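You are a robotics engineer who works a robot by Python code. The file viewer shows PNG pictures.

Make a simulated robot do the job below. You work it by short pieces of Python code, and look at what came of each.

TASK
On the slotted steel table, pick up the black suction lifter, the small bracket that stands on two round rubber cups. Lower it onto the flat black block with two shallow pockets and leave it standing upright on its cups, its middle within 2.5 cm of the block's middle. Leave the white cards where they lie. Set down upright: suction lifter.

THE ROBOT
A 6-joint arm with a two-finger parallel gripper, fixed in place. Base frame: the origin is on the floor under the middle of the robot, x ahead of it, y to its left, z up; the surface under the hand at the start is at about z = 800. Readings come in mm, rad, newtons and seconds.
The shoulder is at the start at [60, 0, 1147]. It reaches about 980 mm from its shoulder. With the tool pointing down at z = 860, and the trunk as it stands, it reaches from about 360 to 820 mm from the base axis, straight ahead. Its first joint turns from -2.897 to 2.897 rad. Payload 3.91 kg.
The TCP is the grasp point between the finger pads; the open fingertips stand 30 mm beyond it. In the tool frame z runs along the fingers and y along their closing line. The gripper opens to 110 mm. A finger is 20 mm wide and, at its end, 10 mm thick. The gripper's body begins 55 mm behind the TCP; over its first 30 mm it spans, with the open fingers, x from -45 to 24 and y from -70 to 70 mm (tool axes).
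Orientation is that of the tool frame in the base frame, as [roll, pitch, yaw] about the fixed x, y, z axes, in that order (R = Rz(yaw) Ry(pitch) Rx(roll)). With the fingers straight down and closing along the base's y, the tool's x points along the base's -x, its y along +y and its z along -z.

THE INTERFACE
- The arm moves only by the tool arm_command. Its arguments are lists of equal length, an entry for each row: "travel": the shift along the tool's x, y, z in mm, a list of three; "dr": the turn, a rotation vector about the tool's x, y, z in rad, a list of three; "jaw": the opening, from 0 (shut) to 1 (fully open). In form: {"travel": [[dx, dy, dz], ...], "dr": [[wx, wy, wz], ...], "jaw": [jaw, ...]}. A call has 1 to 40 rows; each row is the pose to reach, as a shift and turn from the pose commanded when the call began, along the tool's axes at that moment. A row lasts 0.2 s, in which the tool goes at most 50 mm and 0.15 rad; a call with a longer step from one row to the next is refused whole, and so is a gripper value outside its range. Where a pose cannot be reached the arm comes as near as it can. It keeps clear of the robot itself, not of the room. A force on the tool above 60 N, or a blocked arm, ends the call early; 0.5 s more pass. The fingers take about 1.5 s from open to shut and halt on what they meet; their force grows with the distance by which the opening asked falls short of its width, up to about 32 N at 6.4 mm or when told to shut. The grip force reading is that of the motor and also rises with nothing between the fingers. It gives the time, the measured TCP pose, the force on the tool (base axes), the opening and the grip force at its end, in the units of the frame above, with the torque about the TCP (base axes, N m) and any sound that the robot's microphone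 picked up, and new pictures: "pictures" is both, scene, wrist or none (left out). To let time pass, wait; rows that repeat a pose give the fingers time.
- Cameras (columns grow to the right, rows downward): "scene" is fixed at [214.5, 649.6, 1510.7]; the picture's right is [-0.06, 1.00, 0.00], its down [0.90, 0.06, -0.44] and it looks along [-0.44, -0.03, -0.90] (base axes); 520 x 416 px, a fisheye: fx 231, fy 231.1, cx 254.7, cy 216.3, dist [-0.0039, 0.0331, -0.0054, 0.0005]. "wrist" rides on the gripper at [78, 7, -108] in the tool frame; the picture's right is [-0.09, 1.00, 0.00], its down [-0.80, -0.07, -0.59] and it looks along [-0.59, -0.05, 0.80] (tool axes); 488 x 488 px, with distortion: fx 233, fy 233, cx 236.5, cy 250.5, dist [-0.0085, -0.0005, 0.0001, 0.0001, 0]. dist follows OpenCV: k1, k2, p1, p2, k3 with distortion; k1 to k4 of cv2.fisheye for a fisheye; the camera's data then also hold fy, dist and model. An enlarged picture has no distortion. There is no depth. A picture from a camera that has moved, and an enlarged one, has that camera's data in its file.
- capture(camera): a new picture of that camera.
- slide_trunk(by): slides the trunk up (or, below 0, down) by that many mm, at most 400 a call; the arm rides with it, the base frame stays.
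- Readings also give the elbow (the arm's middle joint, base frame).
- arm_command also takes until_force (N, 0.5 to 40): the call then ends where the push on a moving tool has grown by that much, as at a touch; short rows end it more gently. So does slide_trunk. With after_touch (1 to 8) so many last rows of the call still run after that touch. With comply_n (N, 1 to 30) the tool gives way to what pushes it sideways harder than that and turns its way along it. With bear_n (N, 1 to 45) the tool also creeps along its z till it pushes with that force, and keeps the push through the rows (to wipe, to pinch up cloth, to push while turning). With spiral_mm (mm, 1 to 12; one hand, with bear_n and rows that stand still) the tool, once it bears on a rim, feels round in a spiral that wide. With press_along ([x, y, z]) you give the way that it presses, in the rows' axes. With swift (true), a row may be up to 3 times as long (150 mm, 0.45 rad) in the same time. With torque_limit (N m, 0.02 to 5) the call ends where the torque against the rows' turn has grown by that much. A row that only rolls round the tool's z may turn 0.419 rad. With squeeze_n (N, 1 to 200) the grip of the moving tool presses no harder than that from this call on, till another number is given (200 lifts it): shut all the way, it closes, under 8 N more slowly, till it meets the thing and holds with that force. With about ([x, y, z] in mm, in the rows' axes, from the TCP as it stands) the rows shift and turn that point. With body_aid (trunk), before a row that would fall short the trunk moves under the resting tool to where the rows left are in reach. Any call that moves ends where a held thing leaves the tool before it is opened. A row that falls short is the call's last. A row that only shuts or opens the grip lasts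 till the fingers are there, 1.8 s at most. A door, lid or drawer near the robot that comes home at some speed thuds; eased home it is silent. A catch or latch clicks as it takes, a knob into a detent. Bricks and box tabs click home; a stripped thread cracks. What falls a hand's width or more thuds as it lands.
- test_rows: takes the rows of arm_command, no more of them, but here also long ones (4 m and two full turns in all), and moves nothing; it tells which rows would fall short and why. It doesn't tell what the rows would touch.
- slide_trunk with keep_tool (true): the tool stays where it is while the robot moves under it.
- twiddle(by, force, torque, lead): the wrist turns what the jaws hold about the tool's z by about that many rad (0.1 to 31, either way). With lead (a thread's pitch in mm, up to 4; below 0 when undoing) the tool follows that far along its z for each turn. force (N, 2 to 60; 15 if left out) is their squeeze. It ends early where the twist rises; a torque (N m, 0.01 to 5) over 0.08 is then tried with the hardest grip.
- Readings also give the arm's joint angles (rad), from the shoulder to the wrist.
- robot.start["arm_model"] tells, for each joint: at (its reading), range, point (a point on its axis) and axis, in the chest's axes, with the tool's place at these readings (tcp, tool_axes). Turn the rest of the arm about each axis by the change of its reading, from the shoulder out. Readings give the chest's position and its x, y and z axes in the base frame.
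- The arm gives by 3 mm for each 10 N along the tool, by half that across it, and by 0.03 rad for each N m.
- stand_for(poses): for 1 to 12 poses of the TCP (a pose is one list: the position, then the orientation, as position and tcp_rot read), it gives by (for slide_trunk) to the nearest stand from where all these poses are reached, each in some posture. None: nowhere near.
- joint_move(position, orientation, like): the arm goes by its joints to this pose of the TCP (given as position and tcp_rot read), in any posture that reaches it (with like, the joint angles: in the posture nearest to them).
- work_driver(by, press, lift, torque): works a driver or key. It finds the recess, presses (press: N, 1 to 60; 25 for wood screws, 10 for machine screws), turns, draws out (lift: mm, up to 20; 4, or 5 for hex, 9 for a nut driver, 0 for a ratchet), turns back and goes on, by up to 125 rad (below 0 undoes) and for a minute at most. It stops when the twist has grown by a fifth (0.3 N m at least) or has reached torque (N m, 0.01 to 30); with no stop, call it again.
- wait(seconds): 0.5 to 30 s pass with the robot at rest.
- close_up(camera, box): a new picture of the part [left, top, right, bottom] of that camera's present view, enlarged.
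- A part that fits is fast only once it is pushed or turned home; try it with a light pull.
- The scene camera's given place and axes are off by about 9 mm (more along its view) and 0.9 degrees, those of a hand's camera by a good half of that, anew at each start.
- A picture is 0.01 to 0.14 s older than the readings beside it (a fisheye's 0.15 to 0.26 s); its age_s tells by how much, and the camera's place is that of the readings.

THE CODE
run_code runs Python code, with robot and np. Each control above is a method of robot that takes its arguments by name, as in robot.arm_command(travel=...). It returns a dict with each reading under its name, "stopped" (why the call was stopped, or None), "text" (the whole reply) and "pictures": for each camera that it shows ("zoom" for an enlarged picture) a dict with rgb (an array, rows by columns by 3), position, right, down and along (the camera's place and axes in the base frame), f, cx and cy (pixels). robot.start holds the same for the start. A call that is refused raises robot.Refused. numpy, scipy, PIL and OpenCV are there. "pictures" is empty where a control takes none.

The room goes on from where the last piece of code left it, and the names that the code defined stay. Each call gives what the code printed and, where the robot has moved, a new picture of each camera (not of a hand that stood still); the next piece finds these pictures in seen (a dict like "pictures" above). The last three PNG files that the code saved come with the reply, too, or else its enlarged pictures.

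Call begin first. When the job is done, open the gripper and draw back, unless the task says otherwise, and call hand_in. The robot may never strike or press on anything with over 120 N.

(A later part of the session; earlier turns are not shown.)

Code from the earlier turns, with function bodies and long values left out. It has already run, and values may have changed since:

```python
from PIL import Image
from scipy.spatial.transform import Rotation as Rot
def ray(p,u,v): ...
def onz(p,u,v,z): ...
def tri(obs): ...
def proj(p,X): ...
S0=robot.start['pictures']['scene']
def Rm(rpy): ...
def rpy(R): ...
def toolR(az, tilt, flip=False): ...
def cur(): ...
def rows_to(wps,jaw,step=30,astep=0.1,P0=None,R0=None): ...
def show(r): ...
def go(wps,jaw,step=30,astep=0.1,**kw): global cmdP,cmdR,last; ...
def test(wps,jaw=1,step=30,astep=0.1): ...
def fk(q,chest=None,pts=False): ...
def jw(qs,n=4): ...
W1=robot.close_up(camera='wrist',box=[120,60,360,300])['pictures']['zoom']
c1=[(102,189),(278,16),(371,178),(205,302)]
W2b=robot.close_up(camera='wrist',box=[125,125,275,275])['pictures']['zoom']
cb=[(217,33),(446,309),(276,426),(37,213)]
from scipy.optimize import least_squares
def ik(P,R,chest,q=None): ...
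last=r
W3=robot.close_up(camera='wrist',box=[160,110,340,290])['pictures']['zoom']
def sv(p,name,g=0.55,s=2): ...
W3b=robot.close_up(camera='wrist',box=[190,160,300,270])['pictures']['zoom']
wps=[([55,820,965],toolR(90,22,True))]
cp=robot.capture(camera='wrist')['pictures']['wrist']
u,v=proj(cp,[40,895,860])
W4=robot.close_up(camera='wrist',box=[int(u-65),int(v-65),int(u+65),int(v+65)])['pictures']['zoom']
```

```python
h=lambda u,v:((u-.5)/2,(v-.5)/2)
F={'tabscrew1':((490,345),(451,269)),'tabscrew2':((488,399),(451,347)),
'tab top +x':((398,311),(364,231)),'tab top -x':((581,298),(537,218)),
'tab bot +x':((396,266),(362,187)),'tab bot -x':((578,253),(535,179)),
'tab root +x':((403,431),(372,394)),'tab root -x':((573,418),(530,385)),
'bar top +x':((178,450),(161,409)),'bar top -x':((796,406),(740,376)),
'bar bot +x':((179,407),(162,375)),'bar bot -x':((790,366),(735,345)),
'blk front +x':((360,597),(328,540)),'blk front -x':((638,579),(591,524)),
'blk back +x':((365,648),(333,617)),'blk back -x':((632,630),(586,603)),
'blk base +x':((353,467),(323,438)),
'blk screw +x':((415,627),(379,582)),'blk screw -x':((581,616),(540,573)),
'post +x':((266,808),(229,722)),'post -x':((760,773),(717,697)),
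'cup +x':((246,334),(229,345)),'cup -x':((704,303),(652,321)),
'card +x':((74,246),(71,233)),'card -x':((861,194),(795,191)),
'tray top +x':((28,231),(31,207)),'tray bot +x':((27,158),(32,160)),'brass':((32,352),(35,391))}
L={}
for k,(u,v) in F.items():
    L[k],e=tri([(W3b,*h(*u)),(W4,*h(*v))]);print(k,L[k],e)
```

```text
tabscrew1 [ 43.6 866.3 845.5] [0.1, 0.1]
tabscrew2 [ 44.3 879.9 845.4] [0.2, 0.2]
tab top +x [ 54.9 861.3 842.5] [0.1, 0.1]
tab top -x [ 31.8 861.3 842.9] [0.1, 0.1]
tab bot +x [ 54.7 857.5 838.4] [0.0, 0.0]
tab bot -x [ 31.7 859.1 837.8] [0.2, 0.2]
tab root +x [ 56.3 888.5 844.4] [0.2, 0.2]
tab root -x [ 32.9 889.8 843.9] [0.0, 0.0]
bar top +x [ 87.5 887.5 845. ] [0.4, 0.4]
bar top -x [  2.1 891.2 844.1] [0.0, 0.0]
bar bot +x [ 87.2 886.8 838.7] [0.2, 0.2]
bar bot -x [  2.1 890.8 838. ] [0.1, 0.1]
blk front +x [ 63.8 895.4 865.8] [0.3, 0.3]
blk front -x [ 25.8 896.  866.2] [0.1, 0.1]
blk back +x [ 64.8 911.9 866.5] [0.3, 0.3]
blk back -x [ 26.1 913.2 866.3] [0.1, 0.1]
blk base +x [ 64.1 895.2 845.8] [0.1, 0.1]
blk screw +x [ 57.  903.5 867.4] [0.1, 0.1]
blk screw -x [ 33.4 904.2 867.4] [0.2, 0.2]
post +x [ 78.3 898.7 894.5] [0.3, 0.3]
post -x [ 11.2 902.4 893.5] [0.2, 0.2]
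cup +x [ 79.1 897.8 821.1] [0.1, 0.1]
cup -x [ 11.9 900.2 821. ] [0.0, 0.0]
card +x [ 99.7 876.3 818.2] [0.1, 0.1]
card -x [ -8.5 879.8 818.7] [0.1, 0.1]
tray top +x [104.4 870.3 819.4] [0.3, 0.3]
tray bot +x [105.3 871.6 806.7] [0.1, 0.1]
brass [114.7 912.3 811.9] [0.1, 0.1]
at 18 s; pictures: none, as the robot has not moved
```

```python
Rg=toolR(87.5,45,True)
LC=np.array([45,900.5,0]);hd=np.array([np.cos(np.radians(87.5)),np.sin(np.radians(87.5)),0])
G=LC-11*hd+np.array([0,0,880.]);pre=G-45*Rg[:,2]
print(G,pre,ik(G,Rg,last['chest position']))
test([(pre,Rg),(G,Rg),(G+[0,0,60],Rg)])
r=go([(pre,Rg)],1,step=15,astep=0.06)
W5=robot.close_up(camera='wrist',box=[120,90,360,330])['pictures']['zoom'];sv(W5,'w5.png')
```

```text
[ 44.5 889.5 880. ] [ 43.1 857.7 911.8] ([-1.6, 1.15, 0.0, 0.73, -0.11, 0.47, 0.15], 0.0)
every row is in reach
stopped None; t 19.5; position [44.6, 857.5, 912.2]; tcp_rot [3.139, 0.791, -1.61]; wrist_force [0.9, 0.5, 0.1]; torque [0.0, 0.04, 0.02]; width 109.9; grip_force 0.1; joint angles [-1.599, 0.997, 0.0, 0.967, -0.12, 0.393, 0.159]; elbow [51.1, 355.7, 1165.4]; chest position [0.7, 0.8, 977.3];
at 19 s; pictures: scene, wrist, w5.png
```

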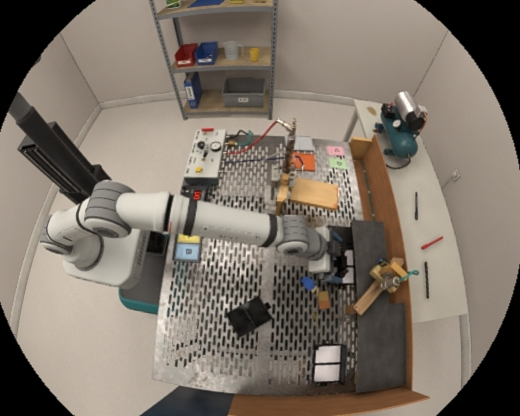

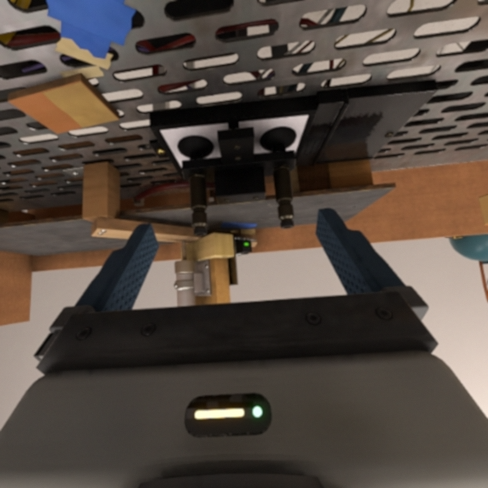

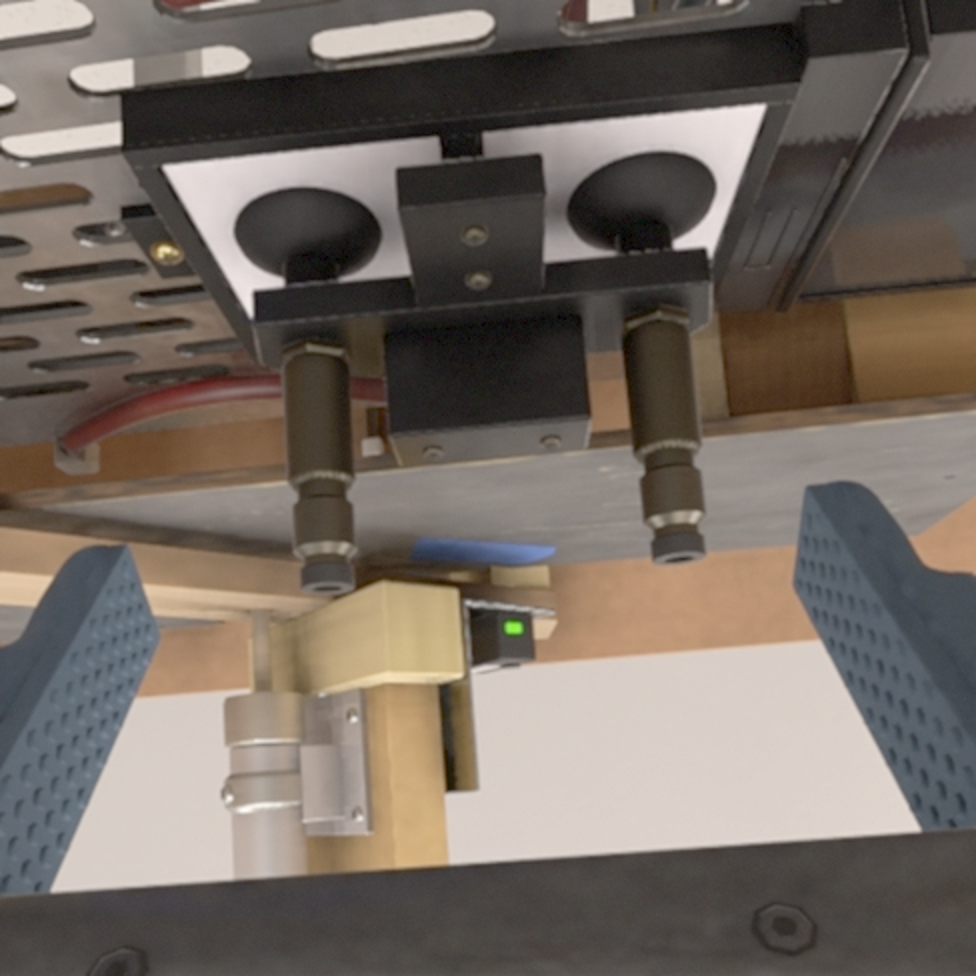

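```python
P,R=cur()
for tl,ob in [((10,-55,30),(127,546)),((-10,-55,30),(159,632)),((10,55,30),(807,487)),((-10,55,30),(795,585))]:
    X=P+R@np.array(tl,float);o,d=ray(W5,*h(*ob));t=((X-o)@R[:,2])/(d@R[:,2])
    print(tl,proj(W5,X)*2+.5,ob,R.T@(o+d*t-P))
for k,ob in {'post +x':(328,585),'post -x':(679,554),'tabscrew1':(474,235),'blk screw +x':(432,453),'blk screw -x':(551,442),'cup +x':(308,231),'cup -x':(642,199)}.items():
    print(k,proj(W5,L[k])*2+.5,ob,tri([(W3b,*h(*F[k][0])),(W4,*h(*F[k][1])),(W5,*h(*ob))]),tri([(W4,*h(*F[k][1])),(W5,*h(*ob))])[0])
```

```text
(10, -55, 30) [147.4 497.7] (127, 546) [  1.4 -61.1  30. ]
(-10, -55, 30) [180.5 599.3] (159, 632) [-16.6 -60.8  30. ]
(10, 55, 30) [827.5 443.8] (807, 487) [ 2.6 52.7 30. ]
(-10, 55, 30) [811.6 553. ] (795, 585) [-16.3  52.9  30. ]
post +x [324.6 586.5] (328, 585) (array([ 78.2, 899.5, 894.1]), [0.5, 0.2, 0.4]) [ 77.9 899.4 894.1]
post -x [677.9 556.2] (679, 554) (array([ 11. , 903. , 893.1]), [0.3, 0.1, 0.2]) [ 10.8 903.2 892.9]
tabscrew1 [471.9 229.8] (474, 235) (array([ 43.5, 865.7, 846.3]), [0.4, 0.1, 0.5]) [ 43.4 864.8 847.4]
blk screw +x [430.6 449.1] (432, 453) (array([ 56.9, 902.5, 868.3]), [0.4, 0.0, 0.4]) [ 56.7 901.9 868.9]
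blk screw -x [549.9 439. ] (551, 442) (array([ 33.4, 903.4, 868.1]), [0.4, 0.1, 0.3]) [ 33.3 902.9 868.6]
cup +x [305.3 229.2] (308, 231) (array([ 78.9, 897.8, 821.2]), [0.3, 0.1, 0.4]) [ 78.6 897.2 821.9]
cup -x [641.2 196.4] (642, 199) (array([ 11.9, 899.6, 821.6]), [0.3, 0.1, 0.3]) [ 12.  898.9 822.5]
at 19 s; pictures: none, as the robot has not moved
```

```python
def fix(p,x):
    q=dict(p);C=np.column_stack([p['right'],p['down'],p['along']]);C2=C@Rot.from_rotvec(x[3:6]).as_matrix()
    q['position']=p['position']+C@x[:3];q['right'],q['down'],q['along']=C2.T;return q
tracks={k:[(W3b,*h(*u)),(W4,*h(*v))] for k,(u,v) in F.items()}
for k,ob in {'post +x':(328,585),'post -x':(679,554),'tabscrew1':(474,235),'tabscrew2':(477,280),'blk screw +x':(432,453),'blk screw -x':(551,442),'cup +x':(308,231),'cup -x':(642,199),'brass':(167,254),'card +x':(161,165),'card -x':(767,104),'tray bot +x':(122,93)}.items(): tracks[k].append((W5,*h(*ob)))
for i,(u,v) in enumerate(zip(c1,cb)): tracks['B%d'%i]=[(W1,*u),(W2b,*v)]
P5,R5=cur()
tips=[((10,-55,30),(127,546)),((-10,-55,30),(159,632)),((10,55,30),(807,487)),((-10,55,30),(795,585))]
def res(x):
    r=list(x[:3]/3.)+list(x[3:6]/0.006)
    for k,t in tracks.items():
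        ob=[(fix(p,x),u,v) for p,u,v in t];X,_=tri(ob)
        for p,u,v in ob:
            o,d=ray(p,u,v);r+=list(np.cross(X-o,d)/0.7)
    for tl,ob in tips:
        X=P5+R5@np.array(tl,float);o,d=ray(fix(W5,x),*h(*ob));r+=list(np.cross(X-o,d)/0.7)
    return np.array(r)
s=least_squares(res,np.zeros(6),x_scale=[1,1,1,.003,.003,.003]);CX=s.x;print(CX[:3],np.degrees(CX[3:]).round(2).tolist(),s.cost)
L2={k:tri([(fix(p,CX),u,v) for p,u,v in t])[0] for k,t in tracks.items()}
for k,v in L2.items(): print(k,v)
```

```text
[ 2.2 -6.9 -2. ] [-0.22, 0.24, -0.01] 18.43014027202208
tabscrew1 [ 39.8 861.7 841.7]
tabscrew2 [ 40.5 875.4 841.7]
tab top +x [ 51.1 857.1 838.2]
tab top -x [ 28.1 857.1 838.6]
tab bot +x [ 50.9 853.3 834.2]
tab bot -x [ 28.  854.9 833.5]
tab root +x [ 52.4 884.5 840.1]
tab root -x [ 29.  885.8 839.5]
bar top +x [ 83.6 883.6 840.7]
bar top -x [ -1.7 887.1 839.8]
bar bot +x [ 83.4 882.8 834.4]
bar bot -x [ -1.7 886.7 833.7]
blk front +x [ 60.  891.6 861.3]
blk front -x [ 21.9 892.1 861.7]
blk back +x [ 60.9 908.2 862. ]
blk back -x [ 22.2 909.5 861.8]
blk base +x [ 60.2 891.3 841.4]
blk screw +x [ 53.1 899.6 863.1]
blk screw -x [ 29.6 900.4 863. ]
post +x [ 74.7 897.2 888.7]
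post -x [  7.  900.6 887.7]
cup +x [ 75.  894.2 816.7]
cup -x [  8.2 895.8 817.1]
card +x [ 95.6 872.1 814.7]
card -x [-11.9 875.2 815.1]
tray top +x [100.5 866.2 815.3]
tray bot +x [101.1 868.  802.7]
brass [110.2 908.2 808.5]
B0 [206.8 554.  799.1]
B1 [140.9 652.  801. ]
B2 [211.7 698.5 804.4]
B3 [276.6 602.1 804. ]
at 19 s; pictures: none, as the robot has not moved
```

```python
LC=np.array([41,898,0.]);G=LC-11*hd+np.array([0,0,877.]);pre=G-40*Rg[:,2]
r=go([(pre,Rg),(G,Rg)],1,step=6,astep=0.03,until_force=5)
r=robot.wait(seconds=0.5);last=r;cmdP,cmdR=cur();show(r)
W6=robot.close_up(camera='wrist',box=[110,90,370,350])['pictures']['zoom'];sv(W6,'w6.png')
Z6=robot.close_up(camera='scene',box=[305,230,375,300])['pictures']['zoom'];sv(Z6,'z6.png',s=1)
```

```text
stopped None; t 21.9; position [39.2, 888.4, 876.2]; tcp_rot [3.142, 0.782, -1.619]; wrist_force [-0.9, 0.0, -0.5]; torque [0.0, -0.02, 0.0]; width 109.9; grip_force 0.0; joint angles [-1.606, 1.157, 0.0, 0.74, -0.127, 0.471, 0.173]; elbow [45.8, 380.9, 1103.1]; chest position [0.6, 1.0, 977.3]; 
stopped None; t 22.4; position [39.2, 888.2, 876.7]; tcp_rot [3.142, 0.782, -1.619]; wrist_force [0.1, -1.1, -0.5]; torque [0.01, 0.0, -0.02]; width 109.9; grip_force 0.2; joint angles [-1.606, 1.155, 0.0, 0.74, -0.127, 0.469, 0.173]; elbow [49.0, 378.5, 1105.4]; chest position [0.6, 0.9, 977.3];
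at 22 s; pictures: scene, wrist, w6.png, z6.png
```

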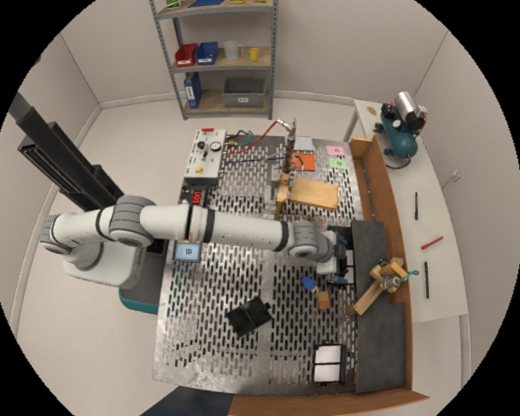

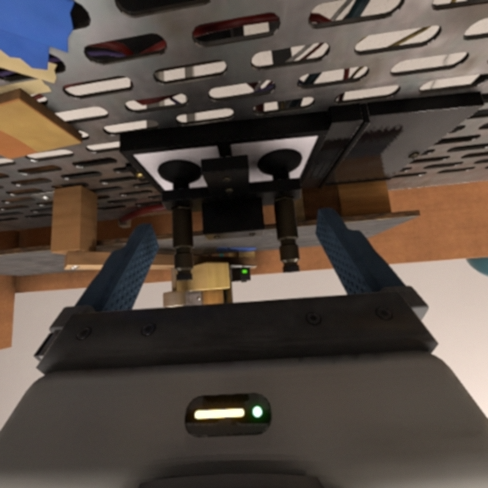

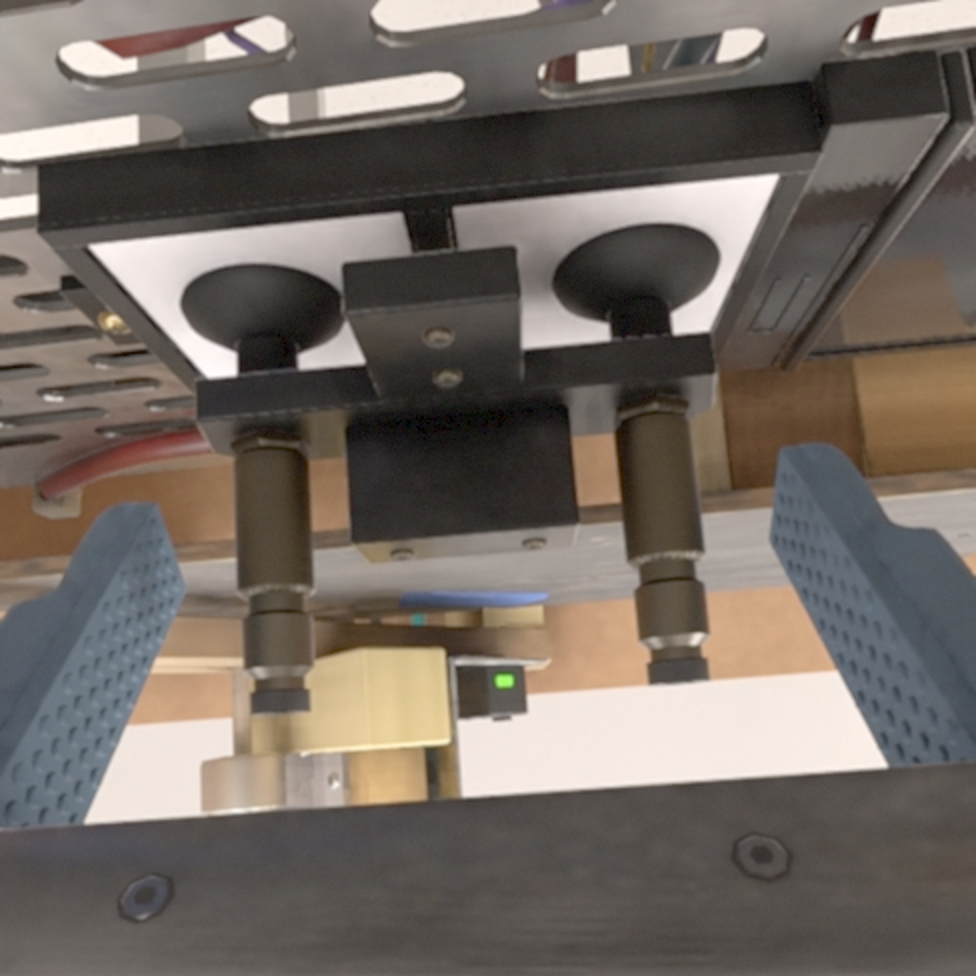

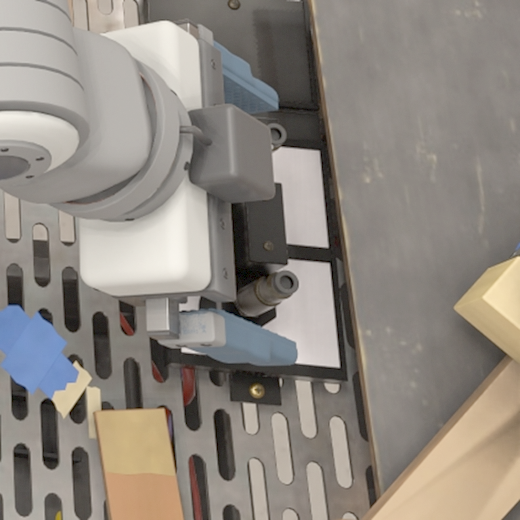

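```python
P,R=cur()
for k,ob in {'blk screw +x':(402,554),'blk screw -x':(534,543),'tabscrew1':(439,337),'tabscrew2':(447,378),'post +x':(280,711),'post -x':(678,681)}.items():
    X,e=tri([(fix(p,CX),u,v) for p,u,v in [tracks[k][1],(W6,*h(*ob))]]);print(k,X,e,R.T@(X-P))
r=go([(cmdP+[1.3,-0.5,0],cmdR)]*4,0.82)
W7=robot.close_up(camera='wrist',box=[110,90,370,350])['pictures']['zoom'];sv(W7,'w7.png')
```

```text
blk screw +x [ 53.2 900.8 862.1] [0.0, 0.0] [  0.9 -13.3  19.7]
blk screw -x [ 29.7 901.5 862. ] [0.3, 0.3] [ 1.3 10.2 19.4]
tabscrew1 [ 39.7 861.8 841.6] [0.1, 0.1] [43.4 -1.8  6.3]
tabscrew2 [ 40.4 875.4 841.6] [0.0, 0.0] [33.8 -1.8 16. ]
post +x [ 74.8 897.5 888.1] [0.0, 0.0] [-15.9 -35.2  -0.4]
post -x [  7.3 900.6 887.6] [0.6, 0.6] [-15.4  32.4  -0.1]
stopped None; t 23.4; position [41.4, 887.8, 876.5]; tcp_rot [3.142, 0.782, -1.619]; wrist_force [0.0, 0.3, -0.6]; torque [0.04, -0.02, -0.01]; width 90.1; grip_force 0.2; joint angles [-1.604, 1.152, 0.0, 0.747, -0.126, 0.468, 0.171]; elbow [49.8, 380.8, 1102.9]; chest position [0.7, 1.0, 977.3];
at 23 s; pictures: scene, wrist, w7.png
```

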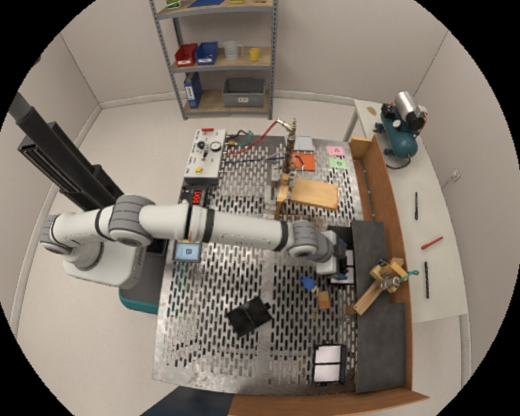

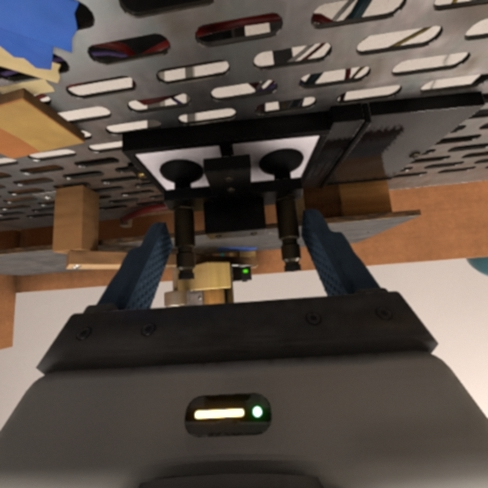

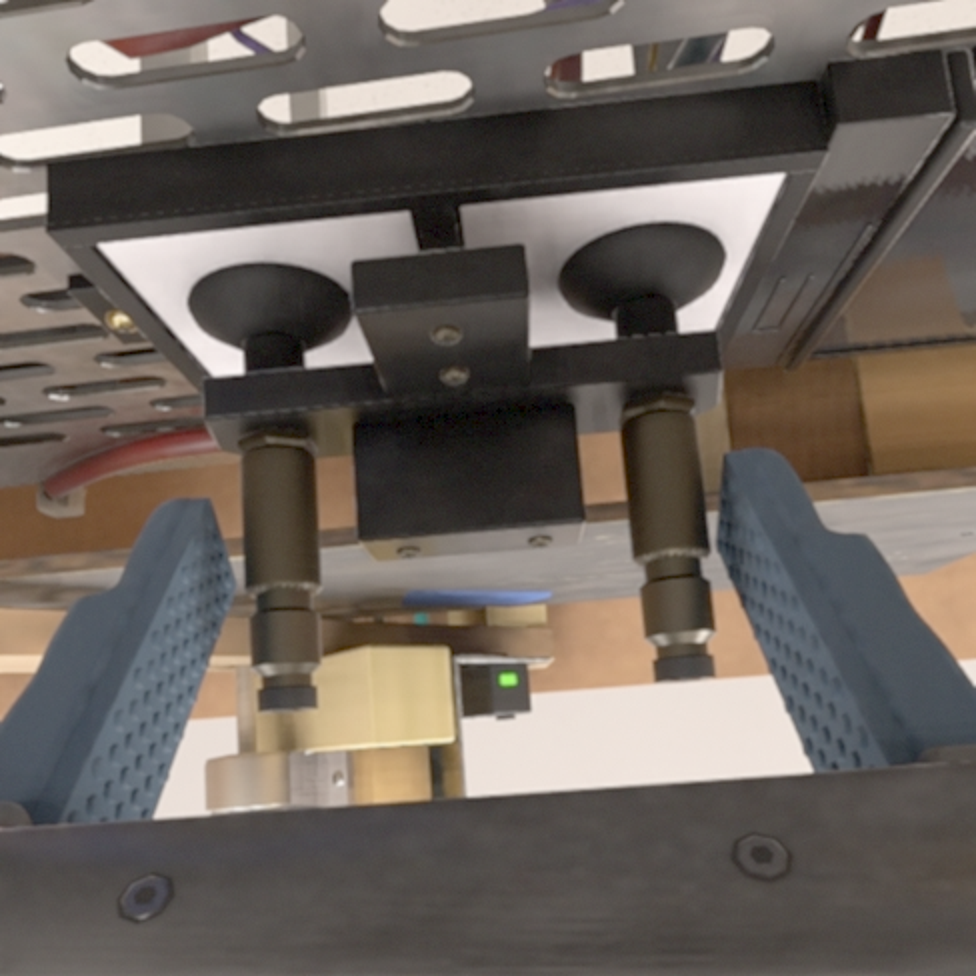

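```python
r=go([(cmdP+[-0.3,0,-4],cmdR)]*3,0.82)
r=robot.arm_command(travel=[[0,0,0]]*4,dr=[[0,0,0]]*4,jaw=[0.78,0.75,0.73,0.71],squeeze_n=20);show(r)
r=robot.arm_command(travel=[[0,0,0]]*5,dr=[[0,0,0]]*5,jaw=[0]*5,squeeze_n=20);last=r;cmdP,cmdR=cur();show(r);print(r['text'])
W8=robot.close_up(camera='wrist',box=[110,90,370,350])['pictures']['zoom'];sv(W8,'w8.png')
```

```text
stopped None; t 24.0; position [40.4, 886.4, 873.5]; tcp_rot [3.142, 0.782, -1.619]; wrist_force [-0.1, 0.4, -0.2]; torque [0.04, 0.01, 0.0]; width 90.1; grip_force 0.1; joint angles [-1.606, 1.15, 0.0, 0.757, -0.131, 0.457, 0.176]; elbow [44.3, 379.3, 1106.0]; chest position [0.6, 0.9, 977.3]; 
stopped None; t 25.2; position [40.3, 886.5, 873.3]; tcp_rot [3.142, 0.782, -1.619]; wrist_force [-0.1, -0.5, 1.0]; torque [0.01, -0.04, -0.06]; width 81.7; grip_force 17.0; joint angles [-1.606, 1.152, 0.0, 0.756, -0.131, 0.459, 0.176]; elbow [46.4, 379.1, 1105.0]; chest position [0.7, 0.9, 977.3]; 
stopped None; t 26.4; position [40.3, 886.5, 873.3]; tcp_rot [3.142, 0.782, -1.619]; wrist_force [0.2, 0.8, 0.3]; torque [0.0, -0.01, -0.03]; width 81.7; grip_force 17.2; joint angles [-1.606, 1.152, 0.0, 0.756, -0.131, 0.459, 0.176]; elbow [46.4, 379.1, 1105.0]; chest position [0.6, 0.9, 977.3]; 
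t: 26.4
position: [40.3, 886.5, 873.3]
tcp_rot: [3.142, 0.782, -1.619]
wrist_force: [0.2, 0.8, 0.3]
mean force: [0.34, -0.08, 0.58]
torque: [0.0, -0.01, -0.03]
width: 81.7
grip_force: 17.2
joint angles: [-1.606, 1.152, 0.0, 0.756, -0.131, 0.459, 0.176]
elbow: [46.4, 379.1, 1105.0]
joints allow a turn about the tool's z of: [2.793, -3.142]
trunk travel left (down, up): [-402.0, 208.0]
chest position: [0.6, 0.9, 977.3]
chest axes: [[1.0, 0.0, 0.0001], [0.0, 1.0, -0.0001], [-0.0001, 0.0001, 1.0]]
at 26 s; pictures: scene, wrist, w8.png
```

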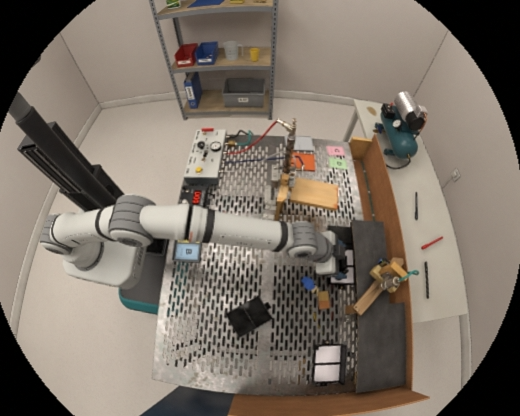

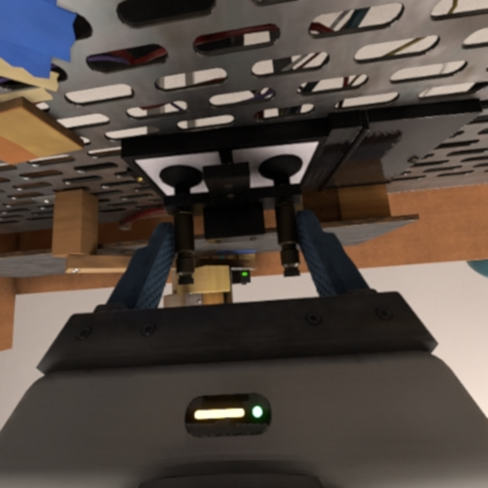

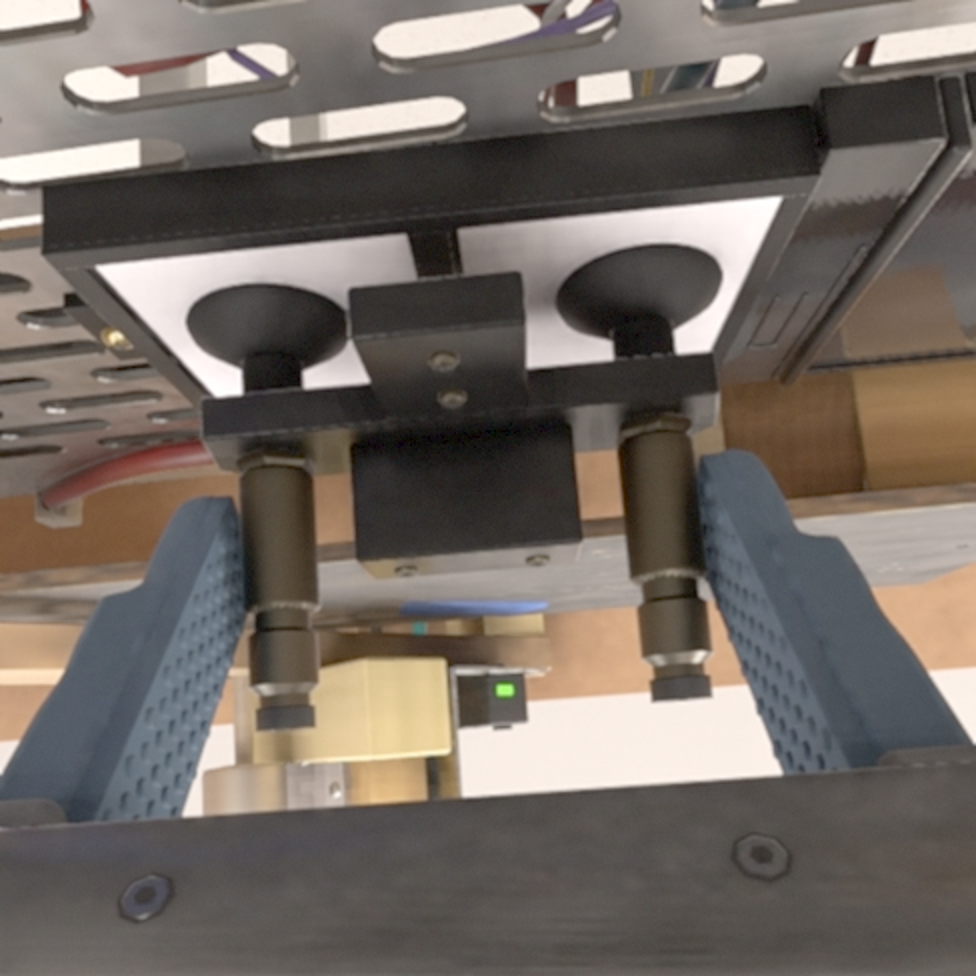

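```python
Pg,Rgr=cur()
r=robot.arm_command(travel=[[0,0,0]]*3,dr=[[0,0,0]]*3,jaw=[0]*3,squeeze_n=28);show(r)
r=go([(cmdP+[0,0,15],cmdR)],0,step=1.5,until_force=8)
r=robot.wait(seconds=1);last=r;cmdP,cmdR=cur();print(r['mean force'],r['torque'])
W9=robot.close_up(camera='wrist',box=[110,90,370,350])['pictures']['zoom'];sv(W9,'w9.png')
```

```text
stopped None; t 27.1; position [41.1, 886.6, 873.6]; tcp_rot [3.142, 0.782, -1.619]; wrist_force [0.5, 0.2, 0.0]; torque [-0.03, -0.05, 0.01]; width 81.4; grip_force 24.9; joint angles [-1.606, 1.152, 0.0, 0.756, -0.129, 0.459, 0.175]; elbow [46.2, 380.7, 1104.6]; chest position [0.7, 0.9, 977.3]; 
stopped None; t 29.7; position [41.1, 888.9, 887.5]; tcp_rot [3.142, 0.782, -1.619]; wrist_force [0.3, 0.2, -0.3]; torque [0.0, -0.01, 0.01]; width 81.4; grip_force 24.9; joint angles [-1.606, 1.148, 0.0, 0.723, -0.122, 0.496, 0.166]; elbow [46.7, 380.1, 1106.2]; chest position [0.7, 0.9, 977.3]; 
[-0.11, -0.01, -0.9] [-0.01, -0.02, 0.01]
at 31 s; pictures: scene, wrist, w9.png
```

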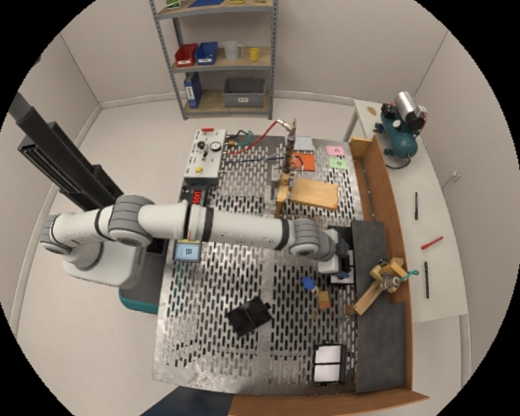

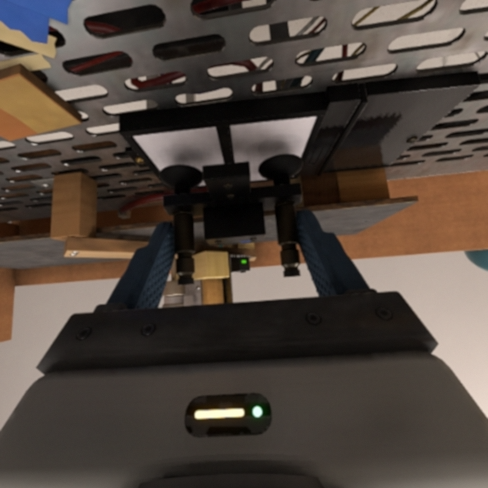

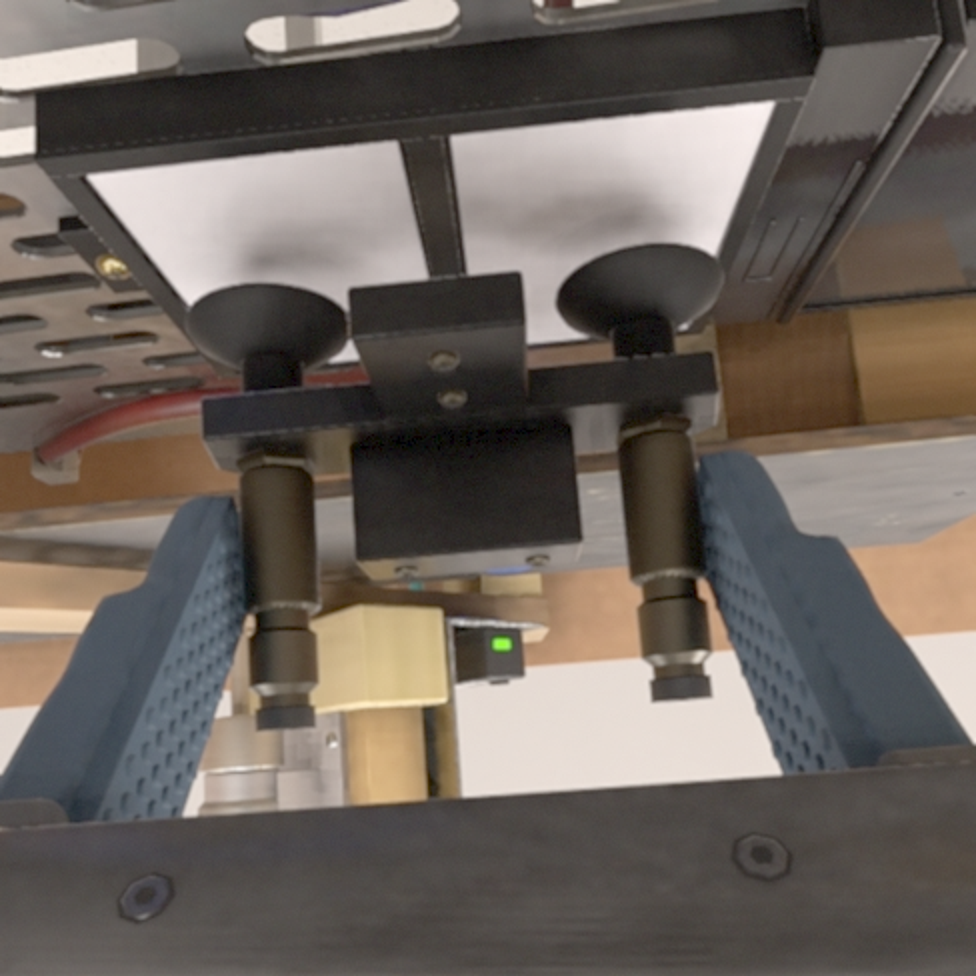

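```python
def Rz(d): return Rot.from_euler('z',d,degrees=True).as_matrix()
LCt=Rgr.T@(np.array([41.3,897.5,814.5])-Pg);print('cups mid in tool',LCt)
Rp=Rz(-53.7)@Rgr
B=np.array([209.3,625,812.])
Pp=B-Rp@LCt;print(Pp)
wps=[([41,875,935],Rgr),([70,780,945],Rgr),([150,690,945],Rz(-27)@Rgr),(Pp+[0,0,60],Rp)]
for w in wps+[(Pp,Rp)]: print(ik(np.array(w[0]),w[1],last['chest position']))
test(wps+[(Pp-[0,0,15],Rp)],jaw=0)
```

```text
cups mid in tool [33.6 -0.4 49.5]
[199.8 619.3 870.8]
([-1.61, 1.04, 0.0, 0.81, -0.12, 0.52, 0.16], 0.0)
([-1.57, 0.74, 0.0, 1.37, -0.12, 0.26, 0.15], 0.0)
([-1.54, 0.58, 0.0, 1.66, -1.09, 0.38, 1.42], 0.0)
([-1.53, 0.55, 0.0, 1.76, -1.16, 0.67, 1.84], 0.0)
([-1.53, 0.64, 0.0, 1.79, -1.32, 0.63, 2.04], 0.0)
every row is in reach
at 31 s; pictures: scene, wrist
```

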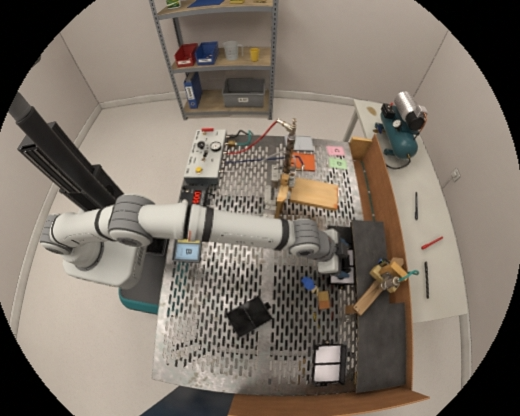

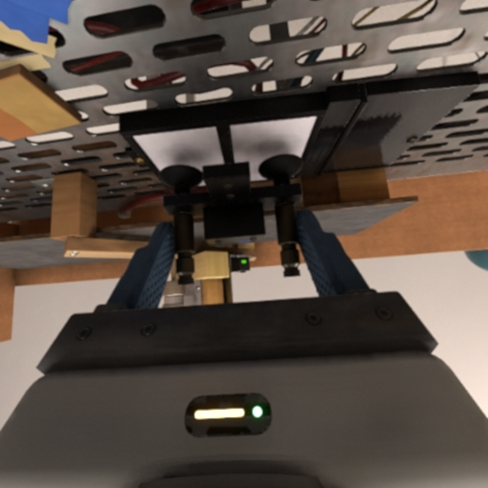

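```python
r=go(wps[:2],0,step=12,astep=0.04)
r=go(wps[2:],0,step=10,astep=0.035)
r=robot.wait(seconds=0.5);last=r;cmdP,cmdR=cur()
W10=robot.close_up(camera='wrist',box=[110,30,370,290])['pictures']['zoom'];sv(W10,'w10.png')
Z10=robot.close_up(camera='scene',box=[205,270,295,360])['pictures']['zoom'];sv(Z10,'z10.png',s=1)
```

```text
stopped None; t 33.9; position [69.0, 778.5, 944.6]; tcp_rot [3.142, 0.782, -1.619]; wrist_force [0.9, -0.2, 0.3]; torque [0.02, 0.03, 0.01]; width 81.4; grip_force 25.0; joint angles [-1.566, 0.737, 0.0, 1.375, -0.119, 0.253, 0.145]; elbow [64.4, 294.0, 1249.9]; chest position [0.6, 1.1, 977.3]; 
stopped None; t 39.9; position [201.2, 618.5, 933.3]; tcp_rot [3.14, 0.784, -2.555]; wrist_force [-0.2, -0.4, -0.4]; torque [0.0, 0.02, -0.03]; width 81.4; grip_force 24.5; joint angles [-1.532, 0.546, 0.0, 1.766, -1.169, 0.67, 1.85]; elbow [69.2, 239.5, 1299.7]; chest position [0.6, 1.0, 977.3];
at 40 s; pictures: scene, wrist, w10.png, z10.png
```

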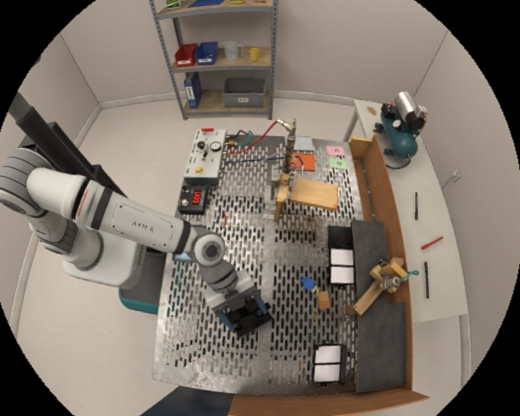

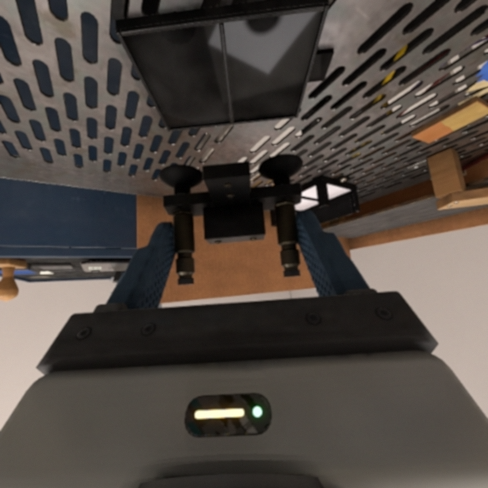

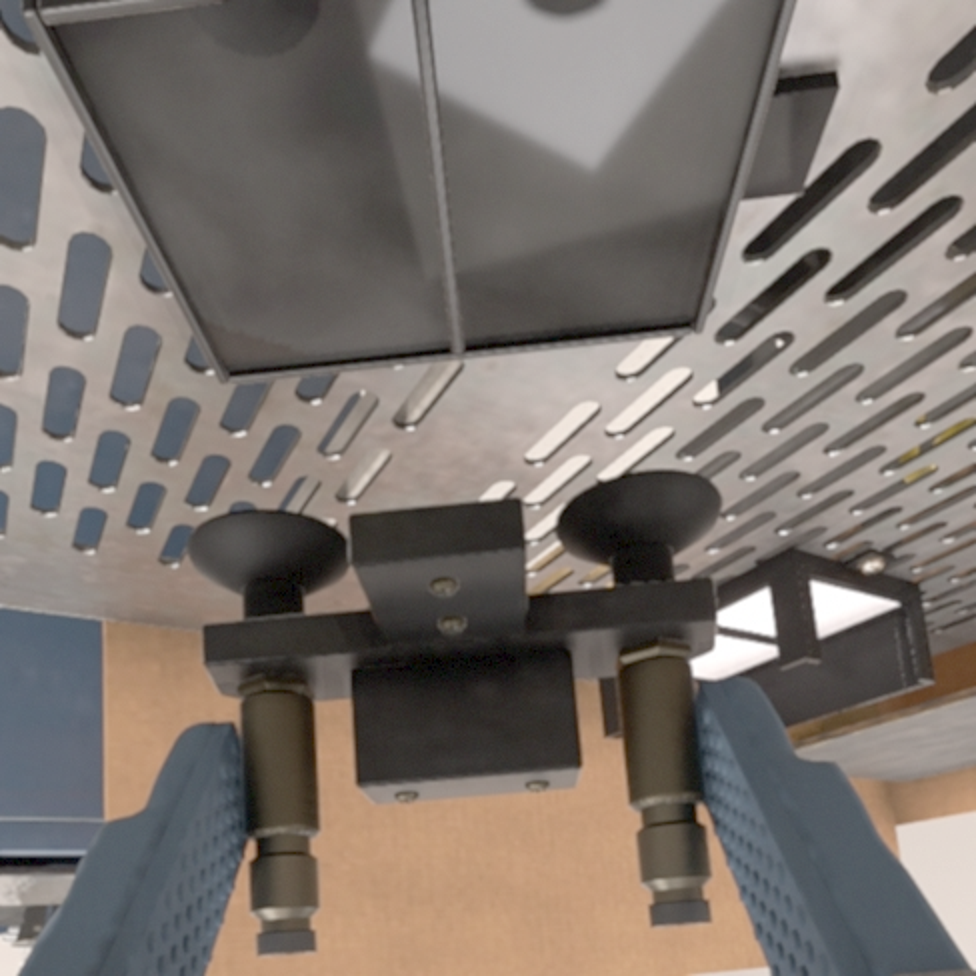

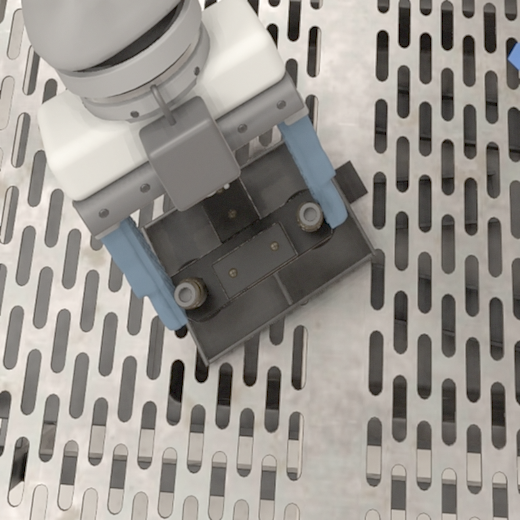

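```python
W10b=robot.close_up(camera='wrist',box=[100,0,350,250])['pictures']['zoom'];sv(W10b,'w10b.png')
tracks['B3'].append((W10,*h(224,382)));tracks['B2'].append((W10,*h(703,331)))
s=least_squares(res,np.zeros(6),x_scale=[1,1,1,.003,.003,.003]);CX=s.x;print(CX[:3],np.degrees(CX[3:]).round(2).tolist(),s.cost)
L2={k:tri([(fix(p,CX),u,v) for p,u,v in t]) for k,t in tracks.items()}
for k in ['B0','B1','B2','B3','cup +x','cup -x','card +x','tray bot +x','post +x','post -x']: print(k,L2[k])
```

```text
[ 2.2 -7.  -1.9] [-0.28, 0.24, -0.29] 21.00555991012406
B0 (array([206.9, 554. , 801.2]), [0.2, 0.2])
B1 (array([141.2, 651. , 802.8]), [0.0, 0.0])
B2 (array([211.1, 697.6, 806.4]), [0.9, 0.7, 0.4])
B3 (array([275.5, 602.4, 807.1]), [0.3, 0.7, 0.9])
cup +x (array([ 75.4, 894.4, 817. ]), [0.2, 0.2, 0.4])
cup -x (array([  8.6, 895.8, 817.1]), [0.2, 0.1, 0.3])
card +x (array([ 96. , 872.3, 815.1]), [0.3, 0.2, 0.5])
tray bot +x (array([101.6, 868.3, 803.1]), [0.3, 0.5, 0.8])
post +x (array([ 74.7, 897.3, 889. ]), [0.6, 0.3, 0.5])
post -x (array([  7.1, 900.6, 887.7]), [0.5, 0.3, 0.5])
at 40 s; pictures: w10b.png
```

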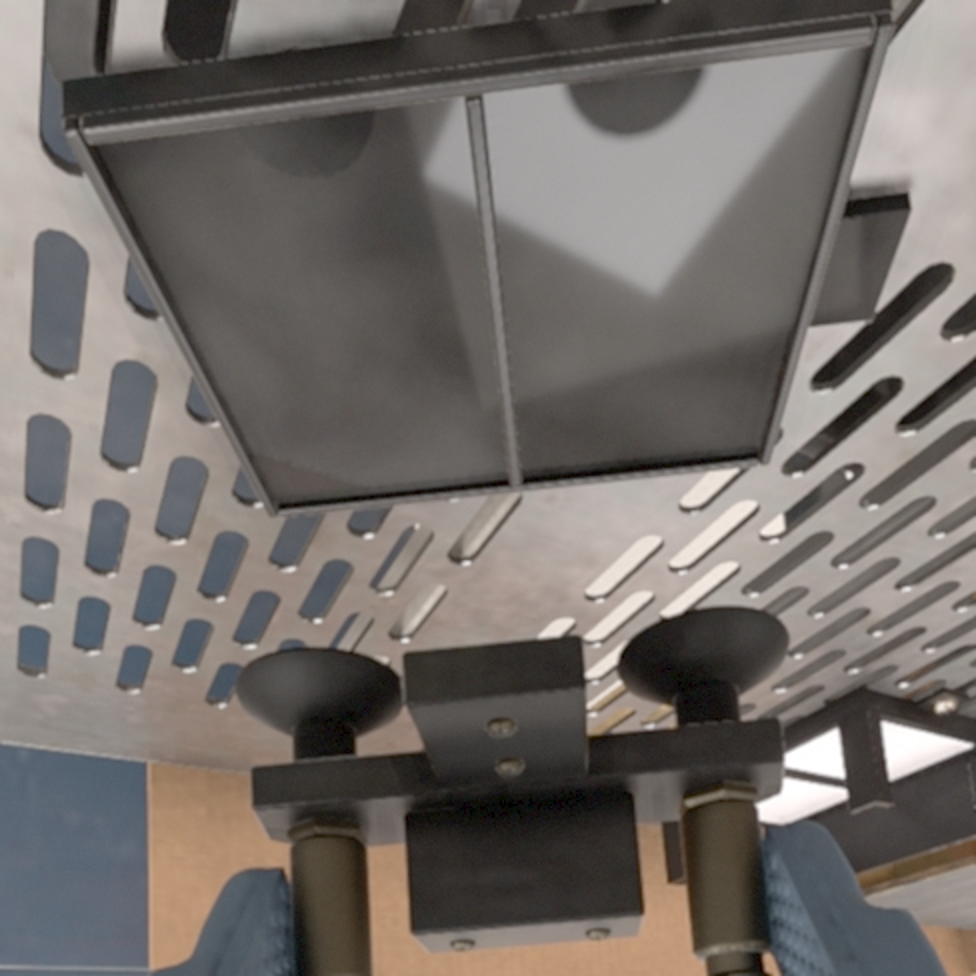

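```python
tracks['B0'].append((W10b,*h(66,121)));tracks['B1'].append((W10b,*h(891,17)))
s=least_squares(res,np.zeros(6),x_scale=[1,1,1,.003,.003,.003]);CX=s.x;print(CX[:3],np.degrees(CX[3:]).round(2).tolist(),s.cost)
BC=np.array([tri([(fix(p,CX),u,v) for p,u,v in tracks['B%d'%i]])[0] for i in range(4)]);print(BC,BC.mean(0))
d=(BC[1]-BC[0])+(BC[2]-BC[3]);ang=np.degrees(np.arctan2(d[1],d[0]));print(ang)
Rp=Rz(ang-177.5)@Rgr
B=np.r_[BC.mean(0)[:2],806.];Pp=B-Rp@LCt;print(Pp)
r=go([(Pp+[0,0,22],Rp)],0,step=5,astep=0.02,until_force=4)
r=robot.wait(seconds=0.7);last=r;cmdP,cmdR=cur();print(r['mean force'],r['position'])
W11=robot.close_up(camera='wrist',box=[100,40,360,300])['pictures']['zoom'];sv(W11,'w11.png')
```

```text
[ 2.  -6.9 -2. ] [-0.34, 0.26, -0.42] 26.538092231084704
[[206.5 554.9 805.8]
 [141.6 650.  806.5]
 [211.1 697.2 807. ]
 [275.5 602.3 807.9]] [208.7 626.1 806.8]
124.24185225413609
[199.3 620.3 864.8]
stopped None; t 42.8; position [200.6, 619.6, 885.2]; tcp_rot [3.141, 0.784, -2.554]; wrist_force [-0.2, 0.5, 0.2]; torque [0.0, 0.02, 0.01]; width 81.4; grip_force 25.5; joint angles [-1.534, 0.625, 0.0, 1.784, -1.286, 0.639, 1.998]; elbow [68.2, 262.4, 1282.7]; chest position [0.7, 1.0, 977.3]; 
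[0.26, -0.11, -0.95] [200.6, 619.6, 885.5]
at 44 s; pictures: scene, wrist, w11.png
```

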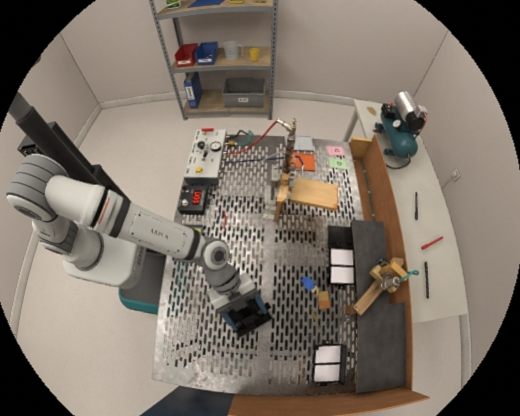

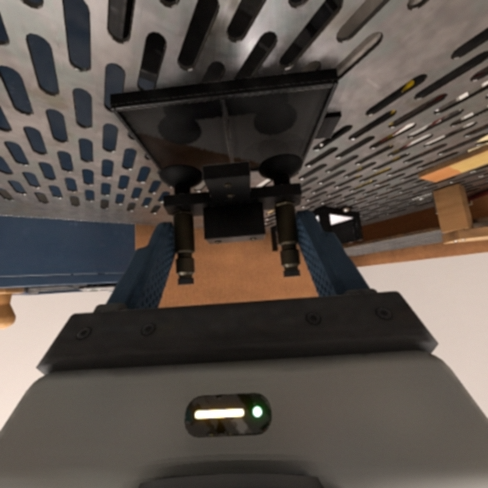

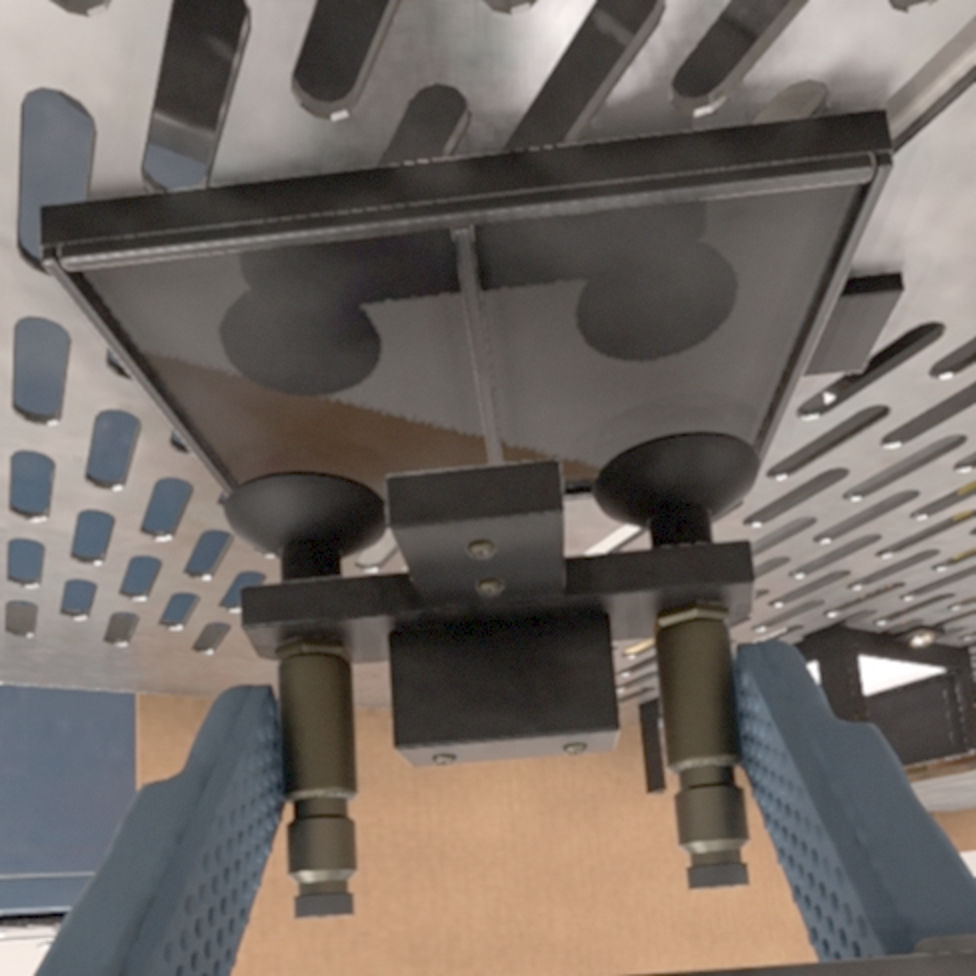

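```python
r=go([(Pp+[0,0,-6],Rp)],0,step=0.8,astep=0.02,until_force=2.5)
print(r['text'])
r=robot.wait(seconds=1);last=r;cmdP,cmdR=cur();print(r['mean force'],r['position'],r['torque'])
W12=robot.close_up(camera='wrist',box=[100,40,360,300])['pictures']['zoom'];sv(W12,'w12.png')
```

```text
stopped stopped in row 25: the force on the tool changed by as much as was asked; the commanded pose now lies on the row's line, as far along as the tool got; t 48.9; position [198.8, 620.2, 867.3]; tcp_rot [-3.141, 0.786, -2.544]; wrist_force [0.7, -0.6, 1.7]; torque [-0.04, 0.01, -0.02]; width 81.4; grip_force 25.4; joint angles [-1.536, 0.653, 0.0, 1.792, -1.337, 0.625, 2.054]; elbow [71.4, 273.0, 1274.1]; chest position [0.7, 0.8, 977.3]; 
t: 48.9
position: [198.8, 620.2, 867.3]
tcp_rot: [-3.141, 0.786, -2.544]
wrist_force: [0.7, -0.6, 1.7]
torque: [-0.04, 0.01, -0.02]
width: 81.4
grip_force: 25.4
joint angles: [-1.536, 0.653, 0.0, 1.792, -1.337, 0.625, 2.054]
elbow: [71.4, 273.0, 1274.1]
joints allow a turn about the tool's z of: [0.873, -5.061]
trunk travel left (down, up): [-403.0, 207.0]
chest position: [0.7, 0.8, 977.3]
chest axes: [[1.0, 0.0, 0.0], [0.0, 1.0, 0.0], [0.0, 0.0, 1.0]]
stopped in row 25: the force on the tool changed by as much as was asked; the commanded pose now lies on the row's line, as far along as the tool got
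[0.02, 0.03, 1.06] [198.8, 620.2, 867.3] [-0.03, -0.06, -0.04]
at 50 s; pictures: scene, wrist, w12.png
```

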